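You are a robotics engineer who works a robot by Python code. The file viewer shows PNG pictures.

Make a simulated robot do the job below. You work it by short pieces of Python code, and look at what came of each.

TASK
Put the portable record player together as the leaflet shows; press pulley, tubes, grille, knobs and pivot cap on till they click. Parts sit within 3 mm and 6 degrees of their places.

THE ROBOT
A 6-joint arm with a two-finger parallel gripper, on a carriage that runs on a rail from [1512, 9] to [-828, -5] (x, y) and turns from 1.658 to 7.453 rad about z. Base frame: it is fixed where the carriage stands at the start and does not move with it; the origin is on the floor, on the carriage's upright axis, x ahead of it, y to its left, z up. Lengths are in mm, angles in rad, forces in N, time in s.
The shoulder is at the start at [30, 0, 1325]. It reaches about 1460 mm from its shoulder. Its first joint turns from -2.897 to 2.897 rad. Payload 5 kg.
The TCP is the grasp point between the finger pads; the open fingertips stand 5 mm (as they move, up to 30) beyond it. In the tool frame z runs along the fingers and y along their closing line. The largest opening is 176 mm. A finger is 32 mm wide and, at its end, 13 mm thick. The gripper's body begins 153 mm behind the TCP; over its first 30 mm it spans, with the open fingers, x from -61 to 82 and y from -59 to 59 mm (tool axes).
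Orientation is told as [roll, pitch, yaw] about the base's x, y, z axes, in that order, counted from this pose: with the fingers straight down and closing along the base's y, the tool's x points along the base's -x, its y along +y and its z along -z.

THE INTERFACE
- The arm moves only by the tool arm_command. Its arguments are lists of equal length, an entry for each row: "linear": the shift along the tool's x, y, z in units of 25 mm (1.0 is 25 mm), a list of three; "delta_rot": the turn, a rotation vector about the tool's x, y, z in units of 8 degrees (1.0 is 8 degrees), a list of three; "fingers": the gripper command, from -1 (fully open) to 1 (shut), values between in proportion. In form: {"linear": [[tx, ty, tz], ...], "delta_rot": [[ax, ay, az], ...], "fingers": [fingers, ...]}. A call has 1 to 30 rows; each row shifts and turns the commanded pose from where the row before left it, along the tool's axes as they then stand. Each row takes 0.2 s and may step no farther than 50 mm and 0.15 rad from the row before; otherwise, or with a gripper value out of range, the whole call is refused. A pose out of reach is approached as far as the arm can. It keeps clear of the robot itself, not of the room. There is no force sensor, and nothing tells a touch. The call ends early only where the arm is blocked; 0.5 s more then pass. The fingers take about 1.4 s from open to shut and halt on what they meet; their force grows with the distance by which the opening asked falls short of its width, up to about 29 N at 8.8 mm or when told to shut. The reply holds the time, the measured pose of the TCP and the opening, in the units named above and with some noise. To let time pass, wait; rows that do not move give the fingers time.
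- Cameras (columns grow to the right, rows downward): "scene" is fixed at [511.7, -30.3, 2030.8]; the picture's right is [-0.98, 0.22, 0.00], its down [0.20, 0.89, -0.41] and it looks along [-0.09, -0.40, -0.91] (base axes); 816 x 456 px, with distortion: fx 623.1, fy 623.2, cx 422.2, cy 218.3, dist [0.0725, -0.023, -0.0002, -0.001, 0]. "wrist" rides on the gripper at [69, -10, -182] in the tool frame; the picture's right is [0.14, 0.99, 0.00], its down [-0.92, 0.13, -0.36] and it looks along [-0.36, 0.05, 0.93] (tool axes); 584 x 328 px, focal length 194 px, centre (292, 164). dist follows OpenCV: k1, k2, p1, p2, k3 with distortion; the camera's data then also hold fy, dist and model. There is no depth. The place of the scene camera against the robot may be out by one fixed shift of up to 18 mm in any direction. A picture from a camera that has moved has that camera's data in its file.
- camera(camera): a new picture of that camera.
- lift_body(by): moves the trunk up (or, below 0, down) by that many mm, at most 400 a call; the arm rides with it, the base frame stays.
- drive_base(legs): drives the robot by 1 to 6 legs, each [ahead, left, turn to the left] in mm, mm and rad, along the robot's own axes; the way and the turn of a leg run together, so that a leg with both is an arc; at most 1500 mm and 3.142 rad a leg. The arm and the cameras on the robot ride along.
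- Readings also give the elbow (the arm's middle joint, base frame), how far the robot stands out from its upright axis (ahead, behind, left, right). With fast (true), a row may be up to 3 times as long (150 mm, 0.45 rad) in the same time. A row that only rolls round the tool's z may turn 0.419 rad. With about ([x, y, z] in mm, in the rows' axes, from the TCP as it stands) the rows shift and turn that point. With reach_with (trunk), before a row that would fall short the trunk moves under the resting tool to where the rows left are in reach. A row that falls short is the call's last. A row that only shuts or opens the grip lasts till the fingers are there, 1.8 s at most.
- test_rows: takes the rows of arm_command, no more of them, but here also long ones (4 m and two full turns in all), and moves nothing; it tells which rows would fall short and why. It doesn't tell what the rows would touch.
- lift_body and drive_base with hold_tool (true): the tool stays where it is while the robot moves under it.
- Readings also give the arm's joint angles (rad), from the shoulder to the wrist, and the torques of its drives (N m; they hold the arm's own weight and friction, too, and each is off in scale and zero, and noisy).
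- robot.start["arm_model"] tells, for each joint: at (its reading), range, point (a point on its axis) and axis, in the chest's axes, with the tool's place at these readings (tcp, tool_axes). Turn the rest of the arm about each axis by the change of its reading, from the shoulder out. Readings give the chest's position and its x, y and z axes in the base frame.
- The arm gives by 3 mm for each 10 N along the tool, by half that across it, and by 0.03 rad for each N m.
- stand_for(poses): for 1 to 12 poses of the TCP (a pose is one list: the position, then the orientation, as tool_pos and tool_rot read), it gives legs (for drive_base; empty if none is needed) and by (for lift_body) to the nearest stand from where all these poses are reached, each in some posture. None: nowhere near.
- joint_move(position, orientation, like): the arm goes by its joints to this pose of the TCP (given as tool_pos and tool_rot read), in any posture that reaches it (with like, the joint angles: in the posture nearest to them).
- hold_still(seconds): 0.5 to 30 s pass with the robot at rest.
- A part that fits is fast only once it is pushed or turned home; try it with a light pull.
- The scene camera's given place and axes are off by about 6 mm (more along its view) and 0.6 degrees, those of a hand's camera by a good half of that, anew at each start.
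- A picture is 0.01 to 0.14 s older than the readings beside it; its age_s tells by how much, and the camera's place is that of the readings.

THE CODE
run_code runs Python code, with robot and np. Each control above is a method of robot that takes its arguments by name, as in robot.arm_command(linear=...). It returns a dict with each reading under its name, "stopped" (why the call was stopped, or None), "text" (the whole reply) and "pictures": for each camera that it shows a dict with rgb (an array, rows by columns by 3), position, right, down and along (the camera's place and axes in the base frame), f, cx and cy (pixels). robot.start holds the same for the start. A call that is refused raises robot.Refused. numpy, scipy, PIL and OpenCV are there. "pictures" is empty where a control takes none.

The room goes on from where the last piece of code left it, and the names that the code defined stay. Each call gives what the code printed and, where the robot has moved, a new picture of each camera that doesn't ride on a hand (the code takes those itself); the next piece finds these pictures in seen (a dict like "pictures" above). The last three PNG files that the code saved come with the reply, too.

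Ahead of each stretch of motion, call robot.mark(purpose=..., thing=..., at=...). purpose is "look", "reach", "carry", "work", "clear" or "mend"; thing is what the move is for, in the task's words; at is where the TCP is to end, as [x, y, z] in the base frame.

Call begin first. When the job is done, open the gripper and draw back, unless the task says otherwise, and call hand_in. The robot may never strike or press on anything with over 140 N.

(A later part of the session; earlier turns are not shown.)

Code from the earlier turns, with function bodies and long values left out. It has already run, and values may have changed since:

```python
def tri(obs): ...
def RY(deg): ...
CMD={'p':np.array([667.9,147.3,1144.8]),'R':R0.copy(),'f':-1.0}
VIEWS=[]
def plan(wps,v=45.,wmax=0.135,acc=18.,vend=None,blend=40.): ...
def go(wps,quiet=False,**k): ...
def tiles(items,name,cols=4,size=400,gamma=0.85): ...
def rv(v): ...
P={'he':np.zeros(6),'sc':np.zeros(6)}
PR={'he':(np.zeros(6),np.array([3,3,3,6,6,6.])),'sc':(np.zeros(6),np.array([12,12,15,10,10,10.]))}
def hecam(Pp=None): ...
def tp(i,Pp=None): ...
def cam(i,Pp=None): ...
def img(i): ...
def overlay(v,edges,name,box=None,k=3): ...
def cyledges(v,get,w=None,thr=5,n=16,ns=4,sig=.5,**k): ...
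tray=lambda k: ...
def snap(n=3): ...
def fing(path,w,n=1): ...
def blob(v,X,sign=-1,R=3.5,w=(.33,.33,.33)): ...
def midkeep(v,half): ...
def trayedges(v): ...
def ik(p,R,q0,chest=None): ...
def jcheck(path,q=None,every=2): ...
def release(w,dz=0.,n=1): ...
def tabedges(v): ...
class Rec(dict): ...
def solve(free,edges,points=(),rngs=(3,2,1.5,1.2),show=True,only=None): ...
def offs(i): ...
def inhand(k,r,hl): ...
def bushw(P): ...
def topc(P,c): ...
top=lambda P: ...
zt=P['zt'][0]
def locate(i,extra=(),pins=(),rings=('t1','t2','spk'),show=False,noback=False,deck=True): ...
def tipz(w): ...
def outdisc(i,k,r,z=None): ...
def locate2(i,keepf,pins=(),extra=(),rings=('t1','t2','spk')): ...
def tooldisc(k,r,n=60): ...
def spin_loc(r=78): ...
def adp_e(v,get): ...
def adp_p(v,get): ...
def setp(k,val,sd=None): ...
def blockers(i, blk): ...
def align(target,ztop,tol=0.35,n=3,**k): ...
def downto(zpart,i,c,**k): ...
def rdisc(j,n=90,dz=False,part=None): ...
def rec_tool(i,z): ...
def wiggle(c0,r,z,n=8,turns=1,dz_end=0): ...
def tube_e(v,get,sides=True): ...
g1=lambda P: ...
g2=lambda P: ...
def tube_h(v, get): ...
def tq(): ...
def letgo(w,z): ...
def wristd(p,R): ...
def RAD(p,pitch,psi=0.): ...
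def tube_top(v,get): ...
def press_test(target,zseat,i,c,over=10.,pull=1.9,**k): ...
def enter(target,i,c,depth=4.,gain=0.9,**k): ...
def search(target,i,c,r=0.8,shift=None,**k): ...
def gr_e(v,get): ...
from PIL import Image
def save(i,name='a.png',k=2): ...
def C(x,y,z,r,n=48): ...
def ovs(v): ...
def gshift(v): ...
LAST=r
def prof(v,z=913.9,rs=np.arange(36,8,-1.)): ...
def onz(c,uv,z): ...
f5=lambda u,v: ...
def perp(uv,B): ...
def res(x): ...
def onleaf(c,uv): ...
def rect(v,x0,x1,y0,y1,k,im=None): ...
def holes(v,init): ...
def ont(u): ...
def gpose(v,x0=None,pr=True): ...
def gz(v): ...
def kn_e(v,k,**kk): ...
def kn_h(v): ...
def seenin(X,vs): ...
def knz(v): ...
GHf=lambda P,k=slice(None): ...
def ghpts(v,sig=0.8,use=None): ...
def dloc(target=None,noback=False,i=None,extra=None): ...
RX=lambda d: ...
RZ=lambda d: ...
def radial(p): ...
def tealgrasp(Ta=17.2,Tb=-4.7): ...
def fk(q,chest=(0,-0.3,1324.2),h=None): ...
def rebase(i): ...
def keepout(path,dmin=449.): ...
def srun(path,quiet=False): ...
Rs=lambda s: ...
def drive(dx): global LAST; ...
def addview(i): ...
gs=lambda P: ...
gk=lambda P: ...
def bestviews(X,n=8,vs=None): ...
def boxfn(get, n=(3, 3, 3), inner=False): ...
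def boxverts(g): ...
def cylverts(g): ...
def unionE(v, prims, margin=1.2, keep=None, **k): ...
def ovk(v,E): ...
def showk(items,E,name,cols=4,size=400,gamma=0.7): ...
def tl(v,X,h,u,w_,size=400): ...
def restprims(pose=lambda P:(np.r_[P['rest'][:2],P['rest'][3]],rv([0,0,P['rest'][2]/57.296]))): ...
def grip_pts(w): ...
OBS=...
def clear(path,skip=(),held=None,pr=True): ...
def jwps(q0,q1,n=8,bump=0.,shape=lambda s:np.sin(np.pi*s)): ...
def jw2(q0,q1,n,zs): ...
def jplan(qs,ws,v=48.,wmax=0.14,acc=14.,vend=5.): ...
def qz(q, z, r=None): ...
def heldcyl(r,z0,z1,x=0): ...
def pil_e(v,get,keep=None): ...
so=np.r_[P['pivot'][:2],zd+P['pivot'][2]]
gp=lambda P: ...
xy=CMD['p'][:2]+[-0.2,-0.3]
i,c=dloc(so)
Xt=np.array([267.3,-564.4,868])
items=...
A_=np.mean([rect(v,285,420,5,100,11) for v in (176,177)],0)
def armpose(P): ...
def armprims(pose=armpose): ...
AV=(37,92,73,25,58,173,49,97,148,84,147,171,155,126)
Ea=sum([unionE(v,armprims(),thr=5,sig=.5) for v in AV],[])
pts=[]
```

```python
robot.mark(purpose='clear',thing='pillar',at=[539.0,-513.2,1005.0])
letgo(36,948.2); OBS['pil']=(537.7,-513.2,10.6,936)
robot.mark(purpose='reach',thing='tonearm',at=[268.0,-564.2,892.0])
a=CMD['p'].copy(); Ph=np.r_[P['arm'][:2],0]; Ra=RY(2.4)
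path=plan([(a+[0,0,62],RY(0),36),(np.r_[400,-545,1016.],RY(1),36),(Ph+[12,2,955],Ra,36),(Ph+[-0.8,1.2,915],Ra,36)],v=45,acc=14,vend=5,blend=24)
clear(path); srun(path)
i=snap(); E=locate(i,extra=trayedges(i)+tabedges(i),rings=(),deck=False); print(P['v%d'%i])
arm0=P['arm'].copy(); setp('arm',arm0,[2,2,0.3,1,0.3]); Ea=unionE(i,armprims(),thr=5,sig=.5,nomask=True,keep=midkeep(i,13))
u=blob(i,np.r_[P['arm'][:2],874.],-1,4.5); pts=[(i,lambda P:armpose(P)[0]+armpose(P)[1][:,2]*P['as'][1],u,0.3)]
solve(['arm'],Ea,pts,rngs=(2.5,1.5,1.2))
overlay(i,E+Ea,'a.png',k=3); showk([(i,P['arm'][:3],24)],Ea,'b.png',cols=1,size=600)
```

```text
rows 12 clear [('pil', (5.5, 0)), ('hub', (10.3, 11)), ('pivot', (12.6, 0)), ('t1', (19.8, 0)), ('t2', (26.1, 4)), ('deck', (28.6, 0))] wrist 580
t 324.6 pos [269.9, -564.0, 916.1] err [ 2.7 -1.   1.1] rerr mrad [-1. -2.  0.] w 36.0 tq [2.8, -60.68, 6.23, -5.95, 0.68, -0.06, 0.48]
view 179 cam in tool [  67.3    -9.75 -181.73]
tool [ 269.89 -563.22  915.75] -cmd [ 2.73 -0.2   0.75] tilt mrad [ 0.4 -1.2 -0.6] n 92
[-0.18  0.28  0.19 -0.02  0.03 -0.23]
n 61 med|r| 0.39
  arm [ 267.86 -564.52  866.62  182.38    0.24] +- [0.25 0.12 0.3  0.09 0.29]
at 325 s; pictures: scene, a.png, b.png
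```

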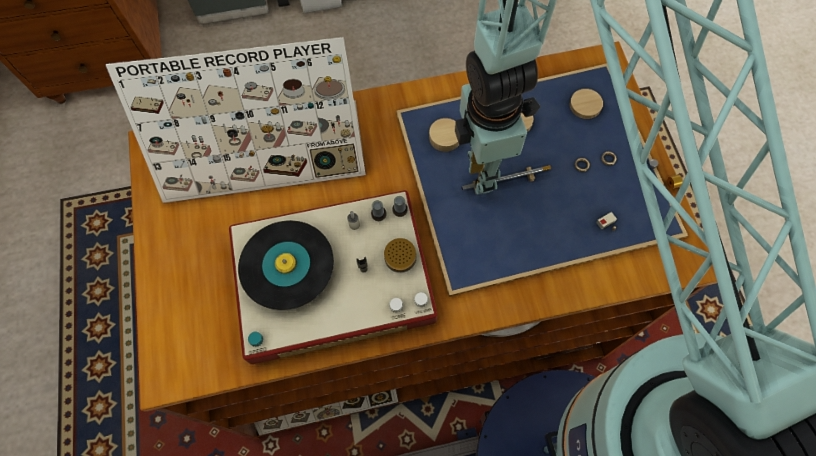

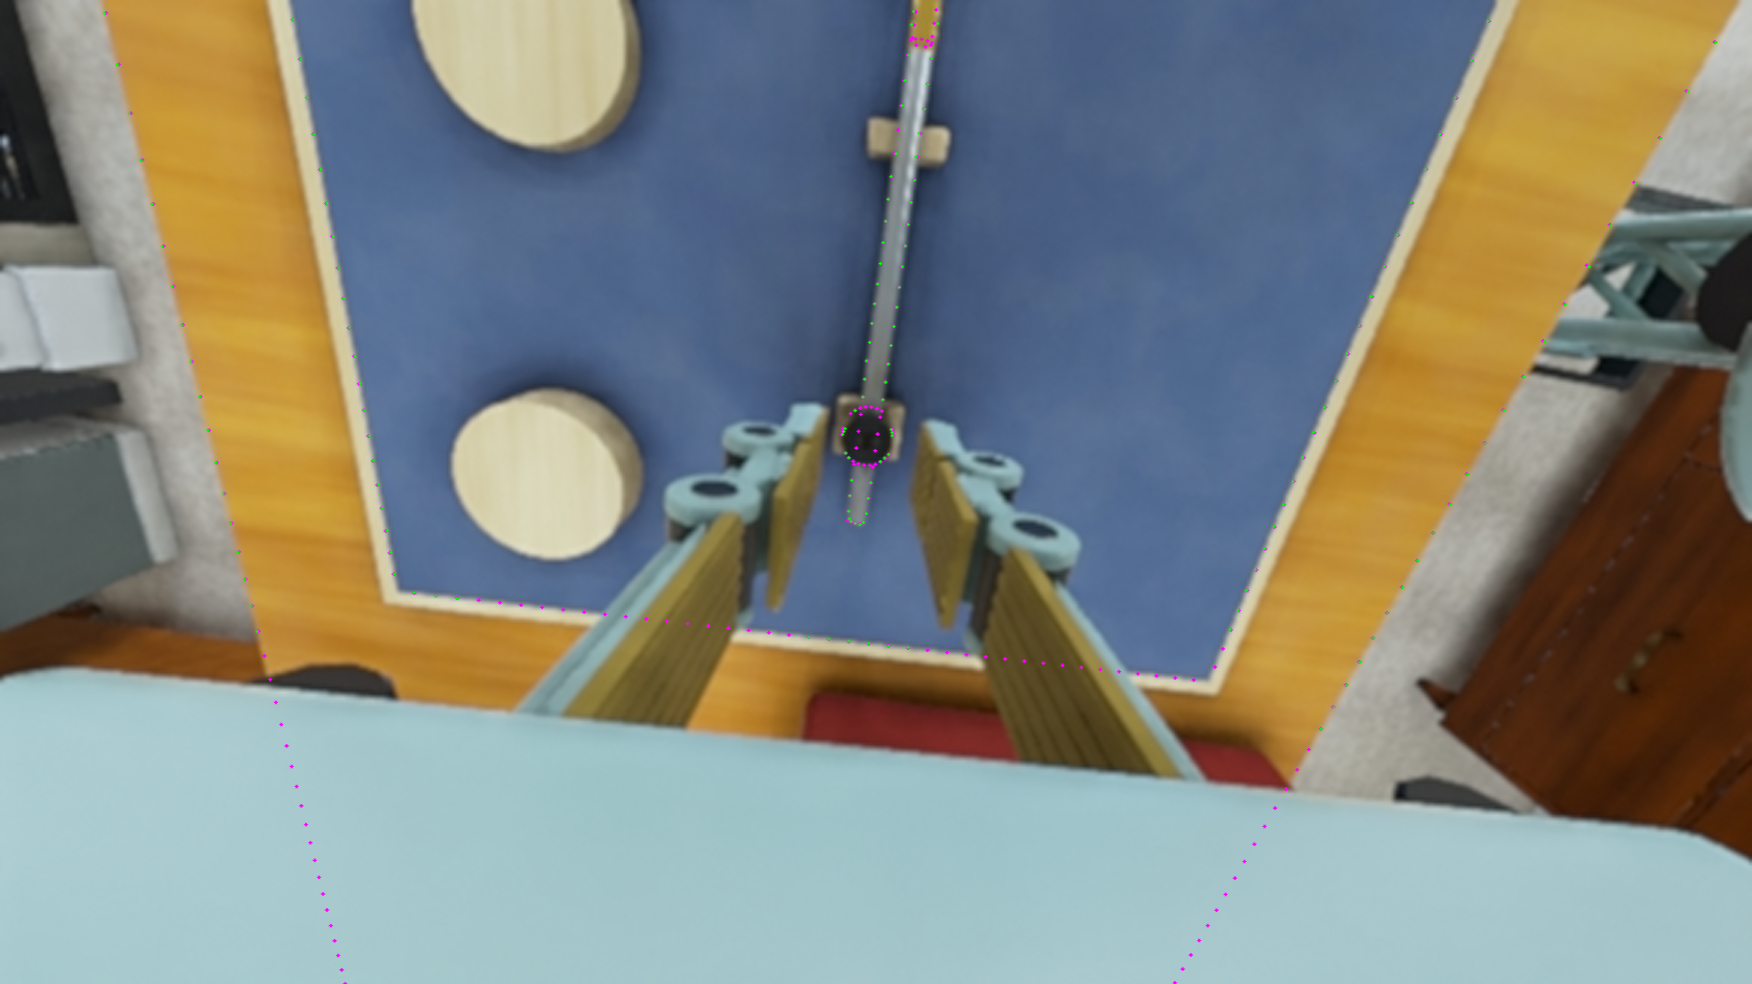

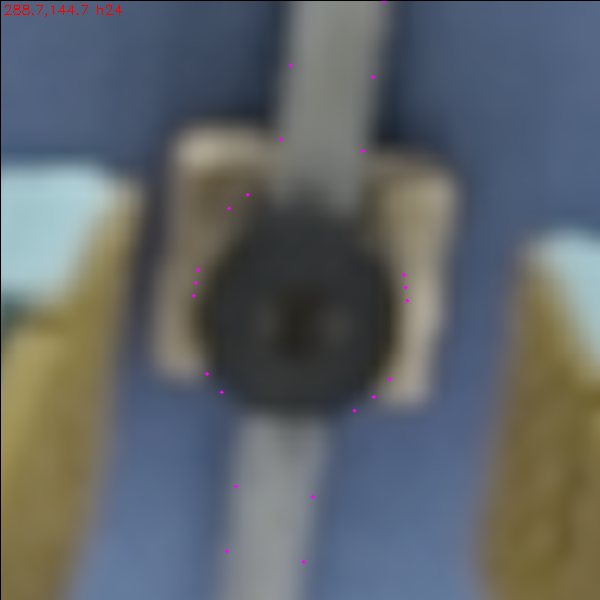

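```python
Xv=[275,-564.4,865.]
print(tri([(cam(92),tl(92,Xv,48,322,243,440)),(cam(73),tl(73,Xv,40,303,232,440)),(cam(179),tl(179,P['arm'][:3],24,428,403,600)),(cam(25),tl(25,Xv,40,203,143,440))]))
print(tri([(cam(37),tl(37,Xv,50,103,190,440)),(cam(179),tl(179,P['arm'][:3],24,178,135,600)),(cam(73),tl(73,Xv,40,145,125,440))]))
```

```text
(array([ 279.09, -549.59,  858.29]), [array([-1.56, -0.63]), array([0.95, 0.16]), array([-0.63, -0.03]), array([-0.18, -0.84])])
(array([ 256.08, -578.75,  858.22]), [array([-0.76,  0.27]), array([0.44, 0.77]), array([-0.26, -0.58])])
at 325 s; pictures: none, as the robot has not moved
```

```python
tgt=np.r_[P['arm'][:2],891.5]-offs(i)*[0.8,0.8,0.4]
path=plan([(tgt,Ra,36)],v=8,acc=5,vend=3); path=fing(path,6,1); srun(path)
i=snap(); E=locate(i,extra=trayedges(i)+tabedges(i),rings=(),deck=False); print(P['v%d'%i])
arm1=P['arm'].copy(); P['as'][2]=8.0; setp('arm',arm1,[1,2,0.2,1,0.2]); Ea=unionE(i,armprims(),thr=5,sig=.5,nomask=True,keep=midkeep(i,9),margin=0.5)
solve(['arm'],Ea,rngs=(2.5,1.5,1.2)); p,R=tp(i); O,A=armpose(P); hO=R.T@(O-p); hA=R.T@A; print(hO,hA)
showk([(i,P['arm'][:3],24),(i,P['arm'][:3]+[-110,-4,0],40)],Ea,'b.png',cols=2,size=600)
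```

```text
t 326.4 pos [268.1, -563.5, 892.4] err [2.4 0.9 1.2] rerr mrad [-1. -0.  0.] w 21.9 tq [3.49, -59.83, 7.23, -6.39, 0.3, 0.31, 0.62]
view 180 cam in tool [  68.78  -12.6  -181.69]
tool [ 268.35 -565.09  891.7 ] -cmd [ 2.67 -0.74  0.5 ] tilt mrad [-0.1  0.5 -0.1] n 84
[ 0.21 -0.13 -0.19  0.29  0.65  0.31]
n 50 med|r| 0.36
  arm [ 267.92 -565.37  866.63  181.95    0.23] +- [0.26 0.13 0.2  0.1  0.2 ]
[ 0.43 -0.25 25.07] [[ 1.    0.01 -0.  ]
 [ 0.01 -1.   -0.  ]
 [-0.    0.   -1.  ]]
at 326 s; pictures: scene, b.png
```

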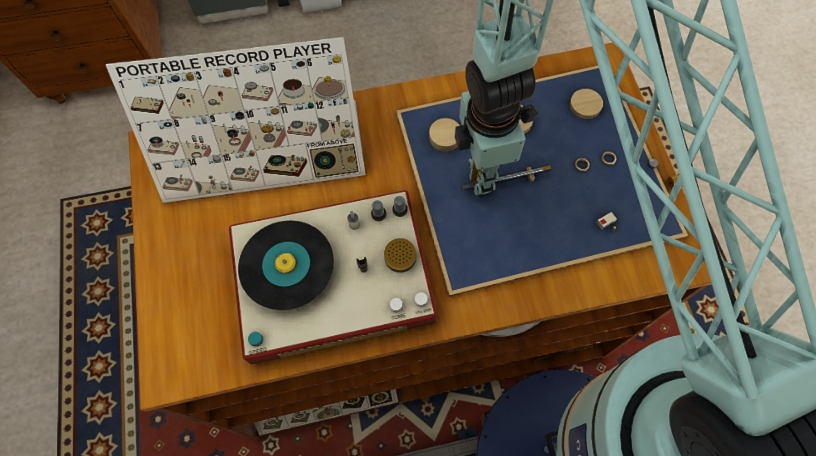

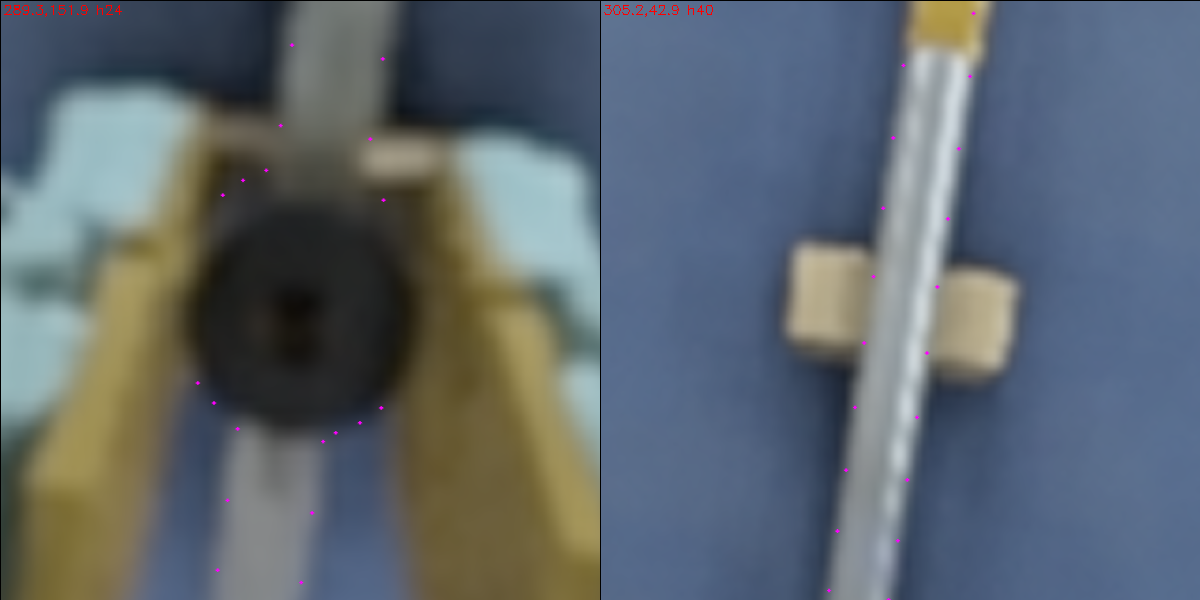

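```python
setp('h',[0.43,-0.15,33.1]); Rp=RY(-89.35)
for k in ('hub','armA','armB'): OBS.pop(k)
robot.mark(purpose='carry',thing='tonearm',at=[537.7,-513.6,969.0])
a=CMD['p'].copy(); ph=so+[0,0,3.5]-Rp@P['h']-[3.2,-1.2,0]
heldarm=np.vstack([heldcyl(11,17,33.1),[[x,y,29.1] for x in np.arange(-39,153,8.) for y in(-4,4)]])
path=plan([(a+[0,0,45],Ra),(np.r_[385,-540,1018.],RY(-48)),(ph+[-10,0,24],Rp),(ph,Rp)],v=40,acc=12,vend=3,blend=35)
clear(path,held=heldarm); srun(path)
kfh=lambda v:(lambda uv,X:np.abs((cam(v).pos+(X-cam(v).pos)*((tp(v)[0][2]-25-cam(v).pos[2])/(X[:,2:]-cam(v).pos[2])))[:,0]-tp(v)[0][0])>9)
i,c=dloc(so); print(P['v%d'%i])
def armfit(i,show=True):
    p,R=tp(i); O=p+R@hO; A=R@hA; setp('arm',[*O,np.degrees(np.arctan2(A[1,0],A[0,0])),np.degrees(np.arcsin(A[2,0]))],[.7,.7,.3,1,1])
    pr=armprims(); pr[1][-1]['w']=(-.4,-.35,-.25); Ea=unionE(i,pr,thr=4,sig=.5,nomask=True,keep=midkeep(i,9),margin=0.5); a0=P['arm'].copy()
    solve(['arm'],Ea,rngs=(2.5,1.5,1.2),show=False); print('arm',P['arm'],'change',P['arm']-a0); return Ea
Ea=armfit(i); overlay(i,VIEWS[i]['E']+Ea,'a.png',k=3); showk([(i,P['arm'][:3],24),(i,[537.3,-420,945],40)],Ea,'b.png',cols=2,size=600)
```

```text
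rows 17 clear [('pivot', (3.3, 16)), ('rest', (17.3, 16)), ('tray', (18.7, 0)), ('t1', (19.1, 16)), ('pil', (27.3, 16)), ('t2', (27.8, 10))] wrist 580
t 330.2 pos [536.4, -513.3, 997.1] err [ 1.8 -0.9  0.7] rerr mrad [ 4.  0. -1.] w 21.9 tq [3.47, -59.86, 6.41, -12.8, 0.44, 0.16, 0.64]
view 181 cam in tool [  68.03   -8.67 -182.43]
  tool [ 537.52 -514.33  996.71] lag [ 2.89 -1.91  0.31] tilt [ 3.2  0.4 -1. ] n 32 [36] part [ 537.36 -513.8   963.61] ('off', array([-0.32, -0.61]))
[ 0.76 -0.73 -0.26 -0.15  0.41 -0.42]
arm [ 537.01 -513.46  971.58   89.85   -0.58] change [-0.25  0.36 -0.06 -0.29 -0.97]
at 330 s; pictures: scene, a.png, b.png
```

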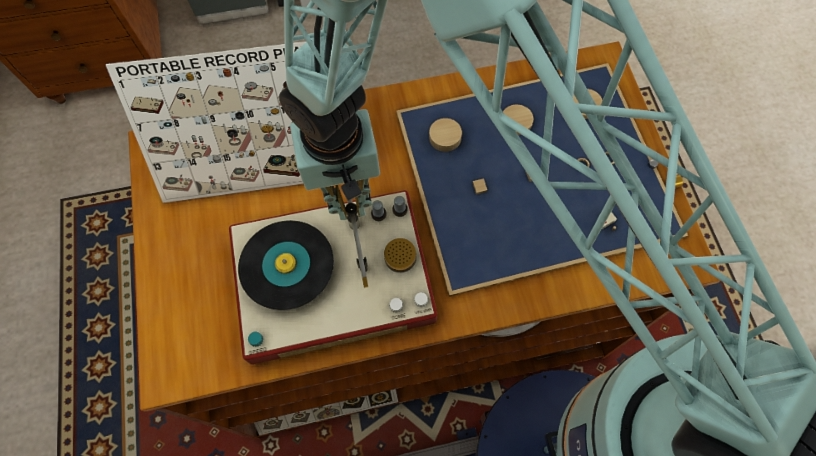

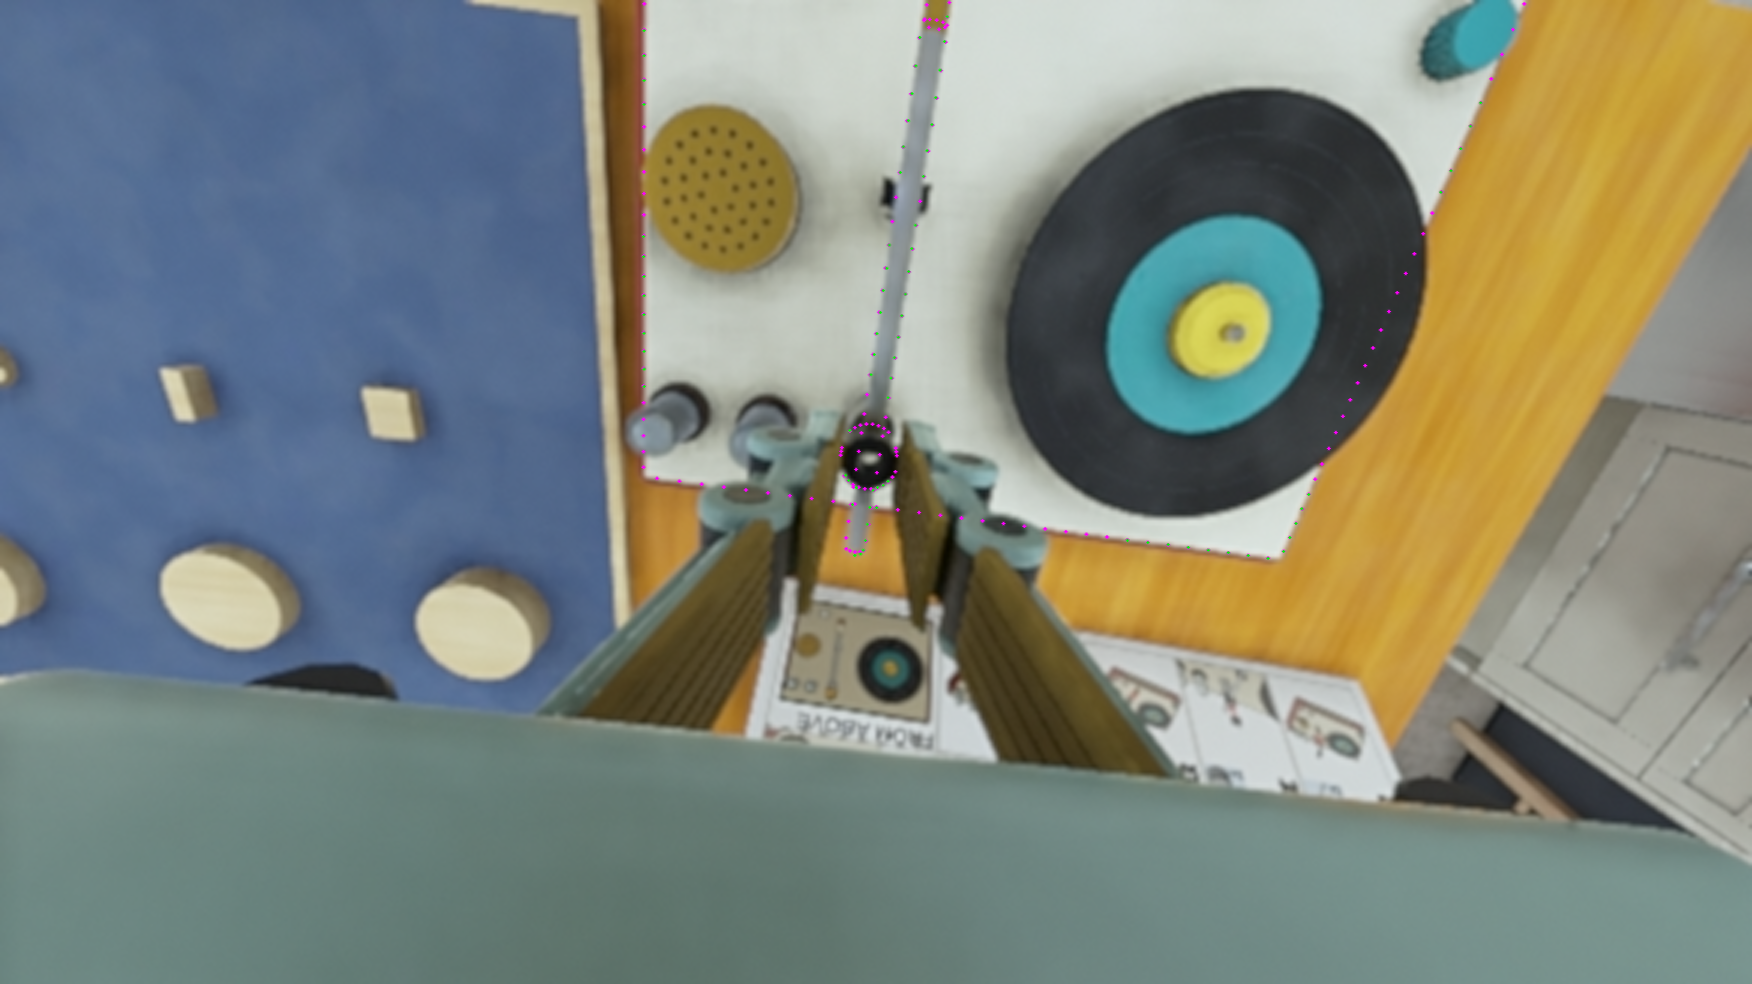

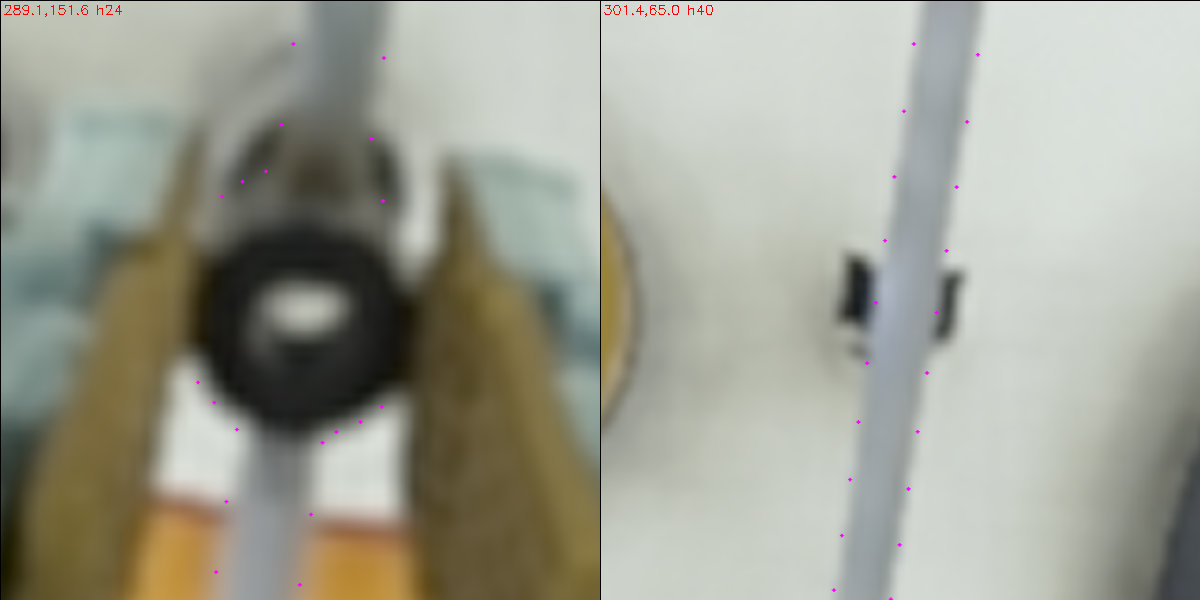

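```python
robot.mark(purpose='work',thing='tonearm',at=[537.7,-513.6,969.0])
def rodmask(i):
    cm=cam(i); p,R=tp(i); A_=cm.proj(p+R@np.array([-45,0,25.])); B_=cm.proj(p+R@np.array([160,0,25.])); n=np.array([B_[1]-A_[1],A_[0]-B_[0]]); n/=np.linalg.norm(n); return lambda uv:np.abs((uv-A_)@n)>9
i,c,ok=enter(so,i,c,depth=4.5,gain=0.9); print(ok)
Ea=armfit(i); showk([(i,P['arm'][:3],24),(i,[537.3,-420,945],40)],Ea,'b.png',cols=2,size=600)
```

```text
view 182 cam in tool [  67.42   -8.55 -183.3 ]
  tool [ 537.96 -514.17  988.14] lag [ 3.04 -2.3   0.06] tilt [6.5 1.9 0.4] n 33 [36] part [ 537.74 -513.53  955.04] ('off', array([ 0.06, -0.34]))
   tq [3.39, -60.96, 6.79, -12.85, 0.42, 0.03, 0.55]
True
arm [ 537.46 -513.    963.     89.98   -0.  ] change [-0.19  0.58 -0.07 -0.25 -0.58]
at 331 s; pictures: scene, b.png
```

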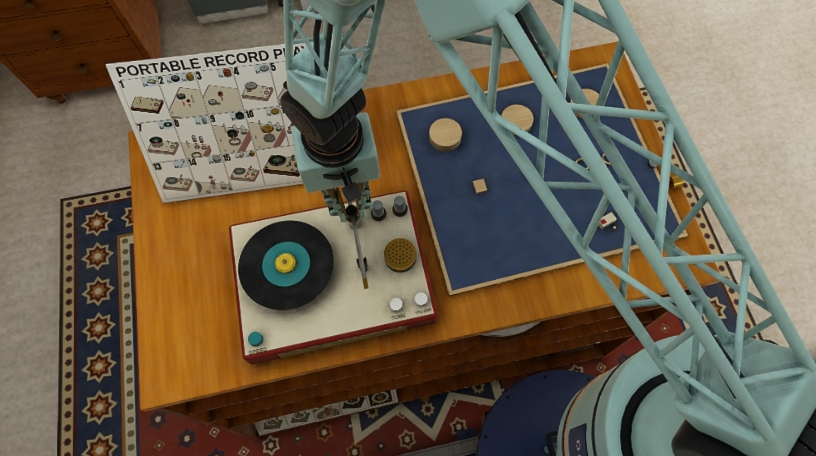

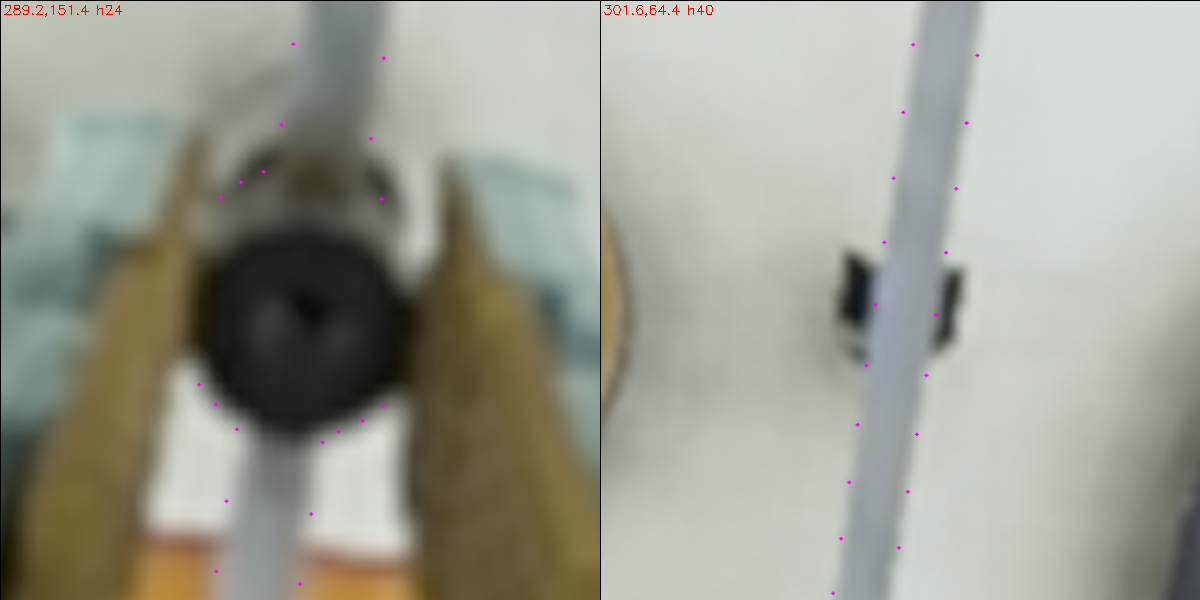

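```python
xy=CMD['p'][:2]+[0,0.1]
go([(np.r_[xy,966.6],)],v=4,acc=3,vend=2,quiet=True); i,c=dloc(so); tq()
Ea=armfit(i); showk([(i,P['arm'][:3],24),(i,[537.3,-420,945],40)],Ea,'b.png',cols=2,size=600)
```

```text
view 183 cam in tool [  67.72   -9.23 -182.89]
  tool [ 537.82 -513.93  969.5 ] lag [ 2.9  -2.15  2.9 ] tilt [7.1 1.7 0.6] n 30 [36] part [ 537.61 -513.27  936.4 ] ('off', array([-0.07, -0.07]))
   tq [5.63, -56.84, 6.09, -12.54, 0.18, -0.57, 0.88]
arm [ 537.48 -513.02  944.33   90.06   -0.14] change [-0.04  0.3  -0.1  -0.18 -0.74]
at 333 s; pictures: scene, b.png
```

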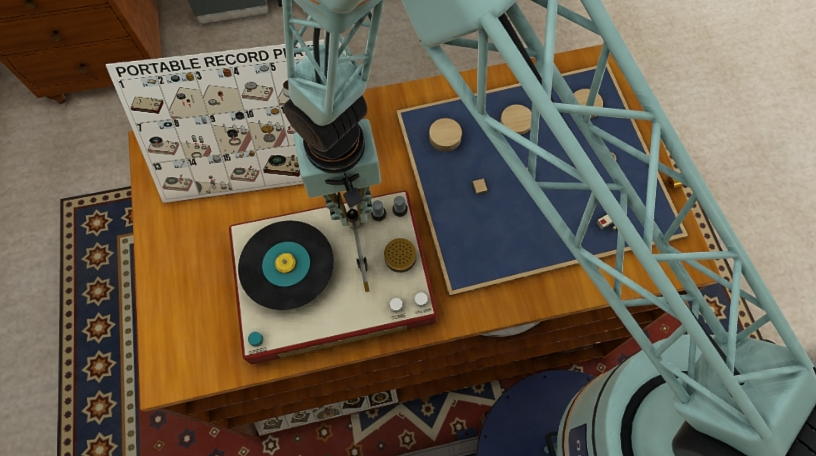

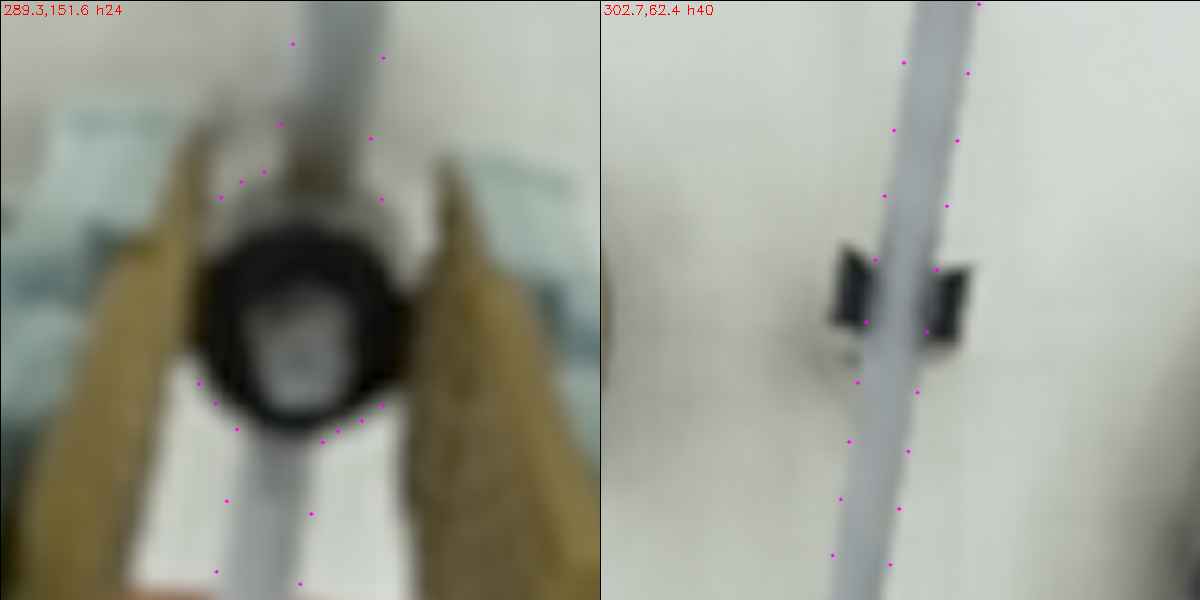

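```python
robot.mark(purpose='clear',thing='tonearm',at=[537.7,-513.6,1005.0])
letgo(33,969.4); j,_=dloc(so)
OBS['hub']=(537.7,-513.2,11,952)
for n,y in enumerate(np.arange(-549,-360,8.)): OBS['rod%d'%n]=(537.5,y,5,948.5)
robot.mark(purpose='reach',thing='pivot cap',at=[-102.2,-537.4,882.0])
a=CMD['p'].copy(); Pc=np.r_[P['cap'][:2],0]; Rc=RY(-89.35)
path=plan([(a+[0,0,42],Rc,33),(np.r_[400,-520,1014.],Rc,33),(Pc+[60,2,945],Rc,32),(Pc+[3,0,925],Rc,32),(Pc+[-1,0.8,901],Rc,32)],v=48,acc=14,vend=5,blend=20)
clear(path); srun(path)
i=snap(); E=locate(i,extra=trayedges(i)+tabedges(i),rings=(),deck=False); print(P['v%d'%i])
cap0=P['cap'].copy(); setp('cap',cap0,[2,2,0.3,0.3]); Ec=cyledges(i,tray('cap'),w=None,thr=4,n=32,ns=2,nomask=True); solve(['cap'],Ec,rngs=(2.5,1.5,1.2))
overlay(i,E,'a.png',k=3); tiles([(img(i),cam(i).proj(np.r_[P['cap'][:2],855]),16),(img(i),cam(i).proj(np.r_[P['cap'][:2],855]),16,ovk(i,Ec)),(img(i),cam(i).proj(P['cw'][:3]),24),(img(i),cam(i).proj(np.array([33,-435,855.])),30)],'b.png',cols=2,size=600)
```

```text
view 184 cam in tool [  69.55   -8.35 -183.24]
  tool [ 537.75 -513.88  969.27] lag [ 2.82 -2.1  -0.13] tilt [5.8 0.3 0.1] n 30 [36] part [ 537.58 -513.26  936.17] ('off', array([-0.1 , -0.07]))
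rows 19 clear [('hub', (2.8, 0)), ('t1', (4.0, 0)), ('rod7', (9.1, 0)), ('rod5', (9.3, 0)), ('rod3', (9.5, 0)), ('rod6', (9.9, 0))] wrist 530
t 338.4 pos [-101.3, -535.7, 902.0] err [1.9 0.9 1. ] rerr mrad [ 4. -4.  1.] w 32.8 tq [1.82, -59.88, 6.76, -7.33, 0.7, 0.01, 0.53]
view 185 cam in tool [  67.65   -8.21 -183.67]
tool [-101.22 -535.71  902.91] -cmd [2.01 0.9  1.91] tilt mrad [ 5.5 -1.2  0.6] n 65
[-0.08 -0.01  0.26  0.37  0.8   0.37]
n 29 med|r| 1.03
  cap [-101.98 -538.58   10.21    8.86] +- [0.2  0.24 0.3  0.14]
at 338 s; pictures: scene, a.png, b.png
```

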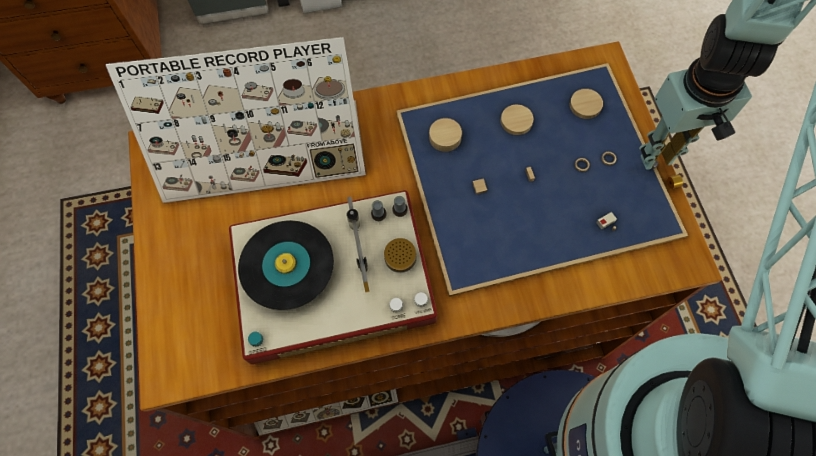

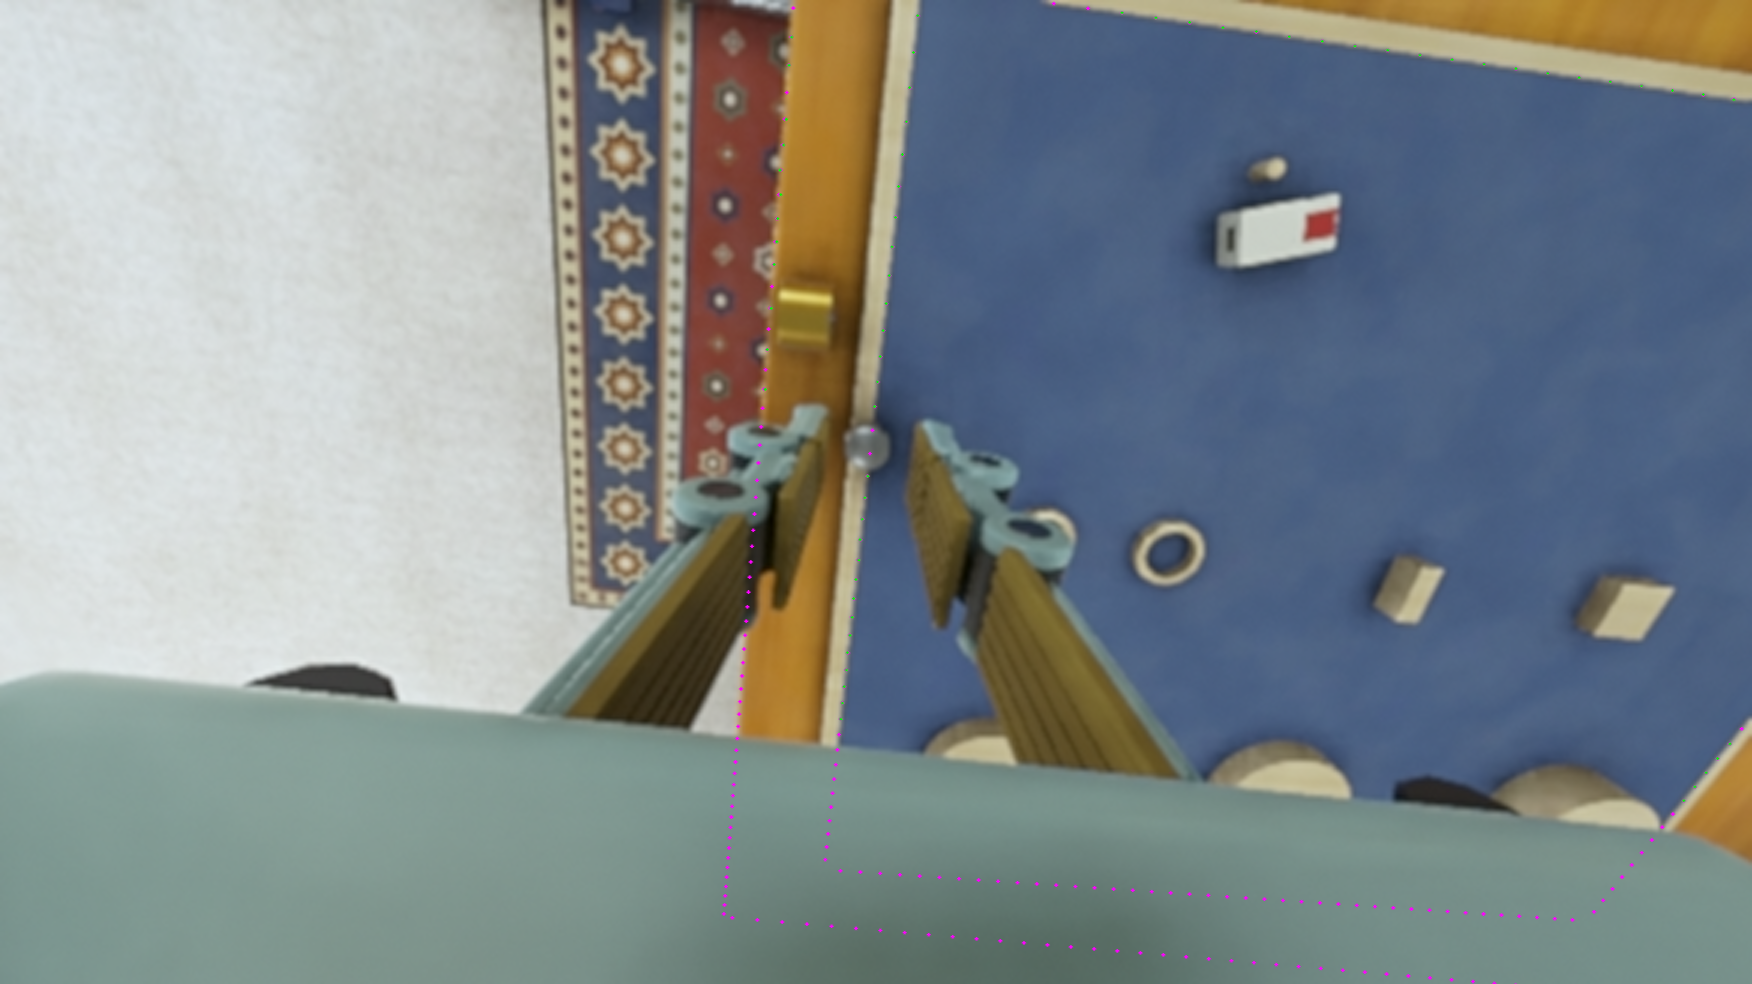

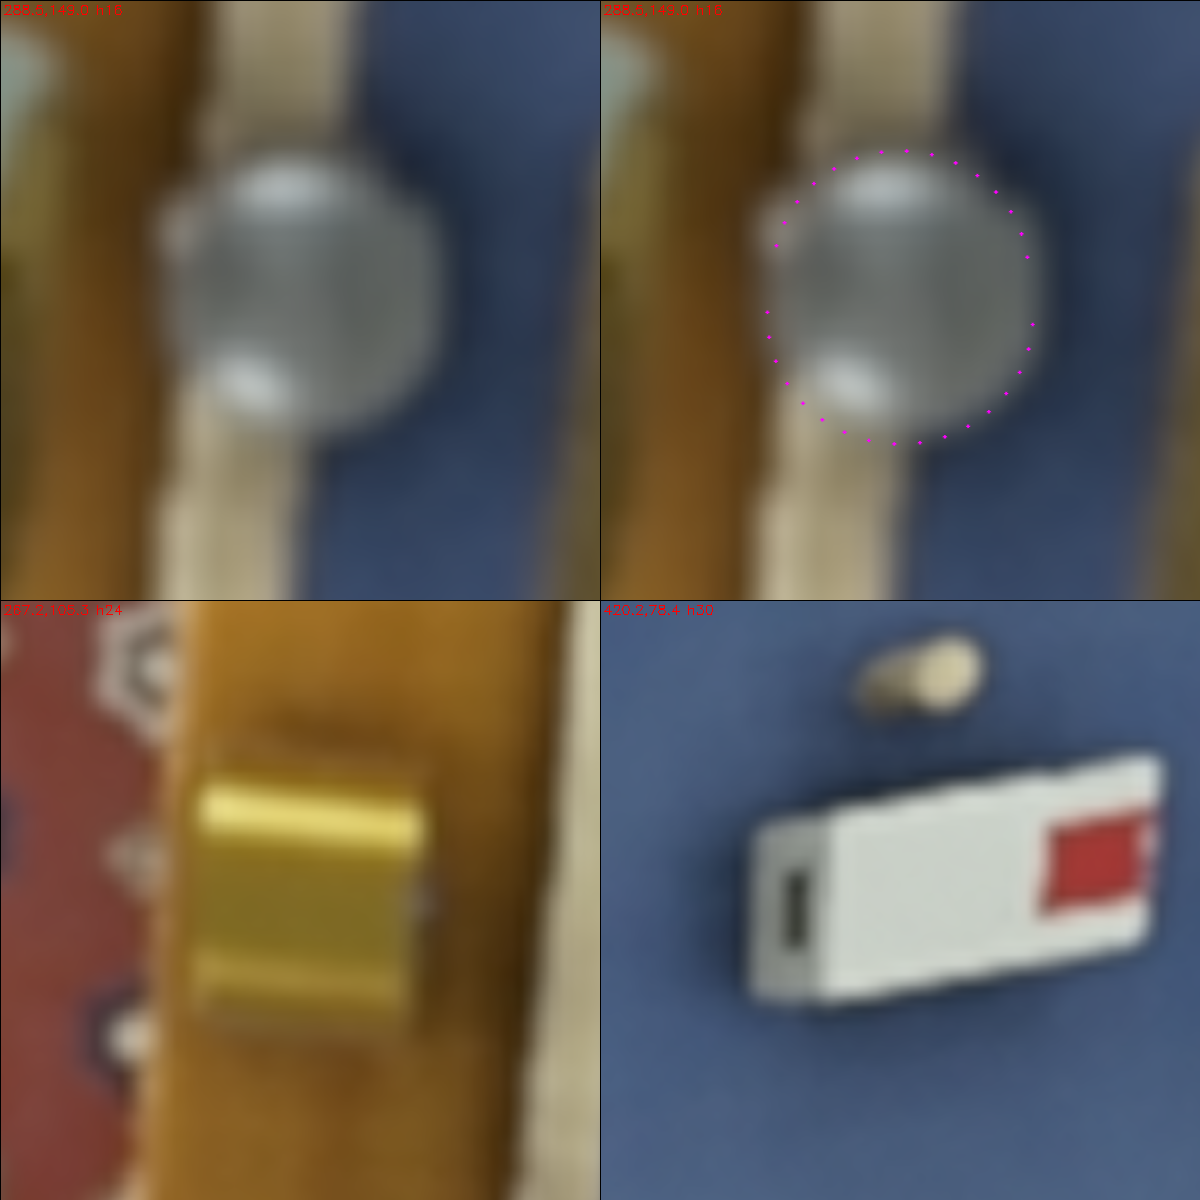

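```python
tgt=np.r_[-102.1,-537.7,881.6]-offs(i)*[0.8,0.8,0.6]
path=plan([(tgt,Rc,32)],v=8,acc=5,vend=3); path=fing(path,2,1); srun(path)
i=snap(); PR['v%d'%i]=(P['v185'].copy(),np.array([1,1,.7,2,2,2])); E=locate(i,extra=trayedges(i)+tabedges(i),rings=(),deck=False); print(P['v%d'%i])
p,R=tp(i); print(R.T@(np.r_[-102.1,-537.6,zt]-p))
setp('cap',[p[0],-537.6,10.,9.1],[1,1,0.3,0.1]); Ec=cyledges(i,tray('cap'),w=None,thr=4,n=32,ns=2,nomask=True)
tiles([(img(i),cam(i).proj(np.r_[P['cap'][:2],855]),16),(img(i),cam(i).proj(np.r_[P['cap'][:2],855]),16,ovk(i,Ec))],'b.png',cols=2,size=600)
```

```text
t 340.2 pos [-102.3, -539.5, 881.4] err [ 1.4 -1.1  0.9] rerr mrad [ 5. -2. -2.] w 17.4 tq [2.71, -60.47, 6.66, -6.67, 0.46, 0.07, 0.73]
view 186 cam in tool [  68.7    -8.07 -182.88]
tool [-101.8  -538.72  881.93] -cmd [ 1.91 -0.3   1.48] tilt mrad [ 6.3 -0.9 -0.5] n 41
[-0.29  0.1   0.5   0.59  1.03 -0.01]
[ 0.92 -0.32 32.99]
at 340 s; pictures: scene, b.png
```

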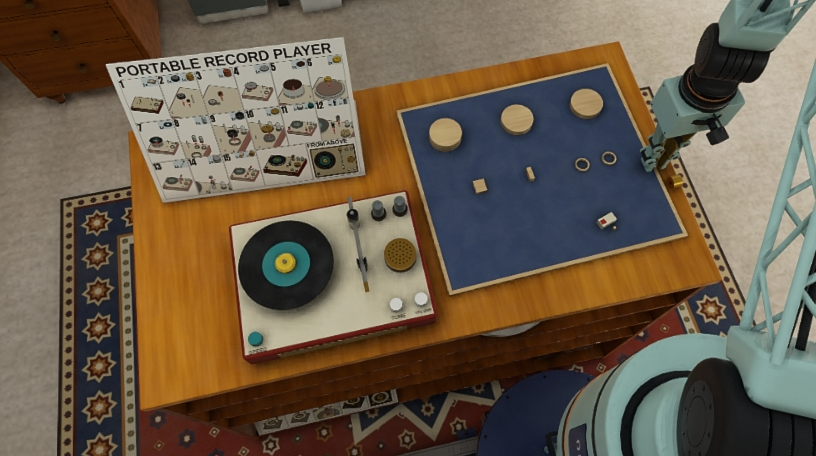

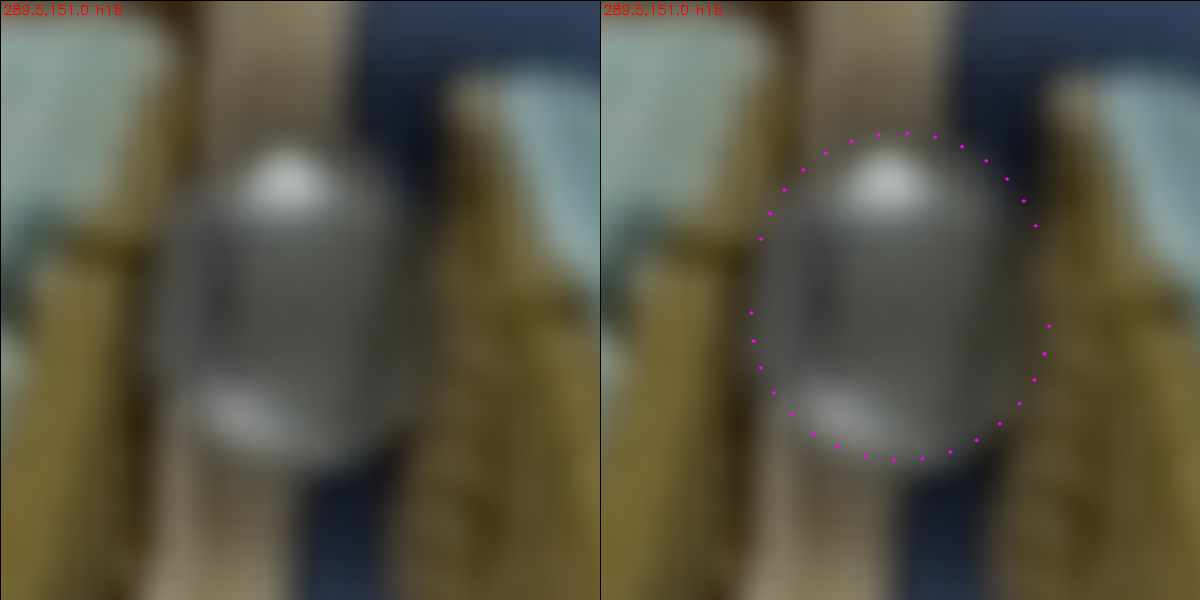

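```python
setp('h',[0.65,-0.15,33.0]); OBS.pop('cap')
robot.mark(purpose='carry',thing='pivot cap',at=[537.7,-513.8,985.0])
a=CMD['p'].copy(); ph=so+[0,0,3.3]-Rc@P['h']-[2.9,-2.0,0.2]
path=keepout(plan([(a+[3,0,40],),(np.r_[380,-520,1018.],),(ph+[-12,0,20],),(ph,)],v=48,acc=14,vend=3,blend=35),460)
clear(path,held=heldcyl(9,21,33)); srun(path)
i,c=dloc(so); print(P['v%d'%i])
p,R=tp(i); gp=lambda P:(c[0],c[1],c[2],c[2]+10,9.); Ec=cyledges(i,gp,n=32,ns=2)
tiles([(img(i),cam(i).proj(c+[0,0,6]),16),(img(i),cam(i).proj(c+[0,0,6]),16,ovk(i,Ec))],'b.png',cols=2,size=600)
```

```text
rows 18 clear [('pivot', (2.9, 17)), ('tray', (9.6, 0)), ('hub', (10.9, 17)), ('rod3', (14.4, 17)), ('rod4', (14.4, 17)), ('rod5', (14.4, 17))] wrist 529
t 344.3 pos [536.3, -511.5, 996.8] err [1.4 0.3 0.9] rerr mrad [ 5. -2. -2.] w 17.4 tq [2.99, -60.21, 5.78, -13.22, 0.46, -0.05, 0.58]
view 187 cam in tool [  67.51   -9.78 -182.08]
  tool [ 536.23 -512.37  996.54] lag [ 1.3  -0.53  0.65] tilt [ 5.2 -1.5 -0.5] n 33 [36] part [ 536.12 -511.55  963.55] ('off', array([-1.56,  1.65]))
[ 0.28 -0.26  0.11  0.57  1.17  0.52]
at 344 s; pictures: scene, b.png
```

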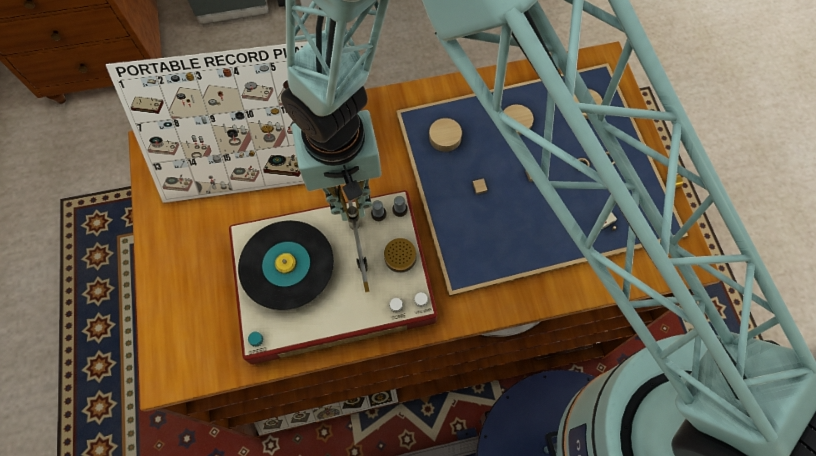

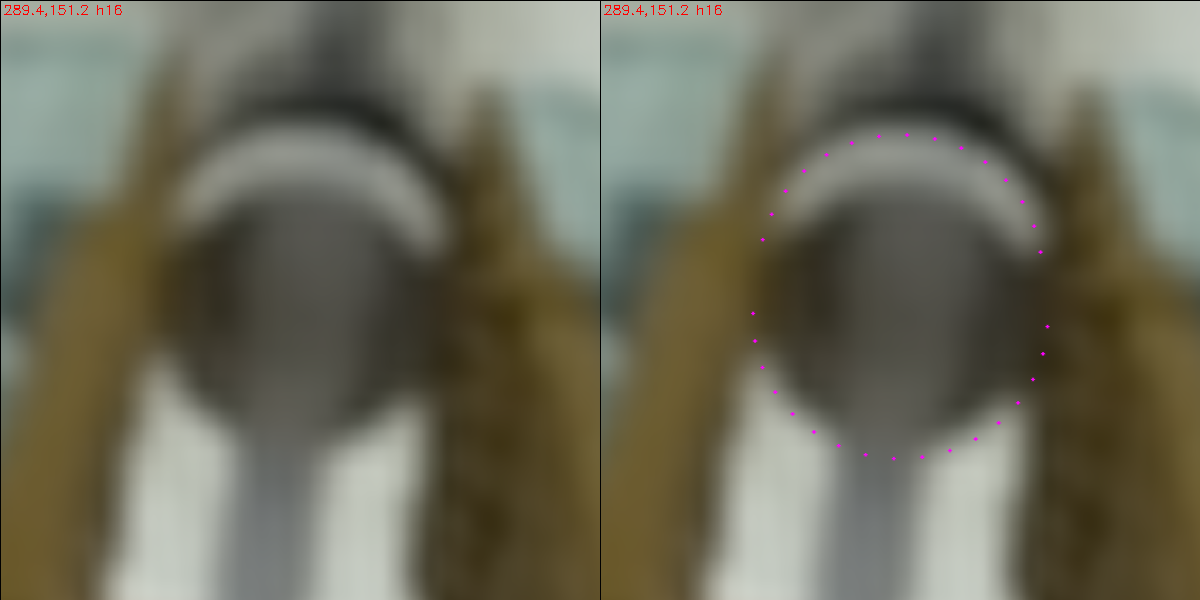

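```python
setp('h',[0.75,-0.15,33.0]); p,R=tp(i); c=p+R@P['h']
robot.mark(purpose='work',thing='pivot cap',at=[537.7,-513.9,985.0])
i,c,ok=enter(so,i,c,depth=4.,gain=0.95); print(ok)
```

```text
view 188 cam in tool [  67.81   -9.68 -182.18]
  tool [ 538.81 -514.62  989.65] lag [ 2.4  -1.12  1.51] tilt [ 6.4 -0.6 -0.4] n 33 [36] part [ 538.67 -513.66  956.65] ('off', array([ 0.99, -0.47]))
   tq [3.26, -59.63, 6.37, -13.69, 0.45, 0.19, 0.73]
True
at 345 s; pictures: scene
```

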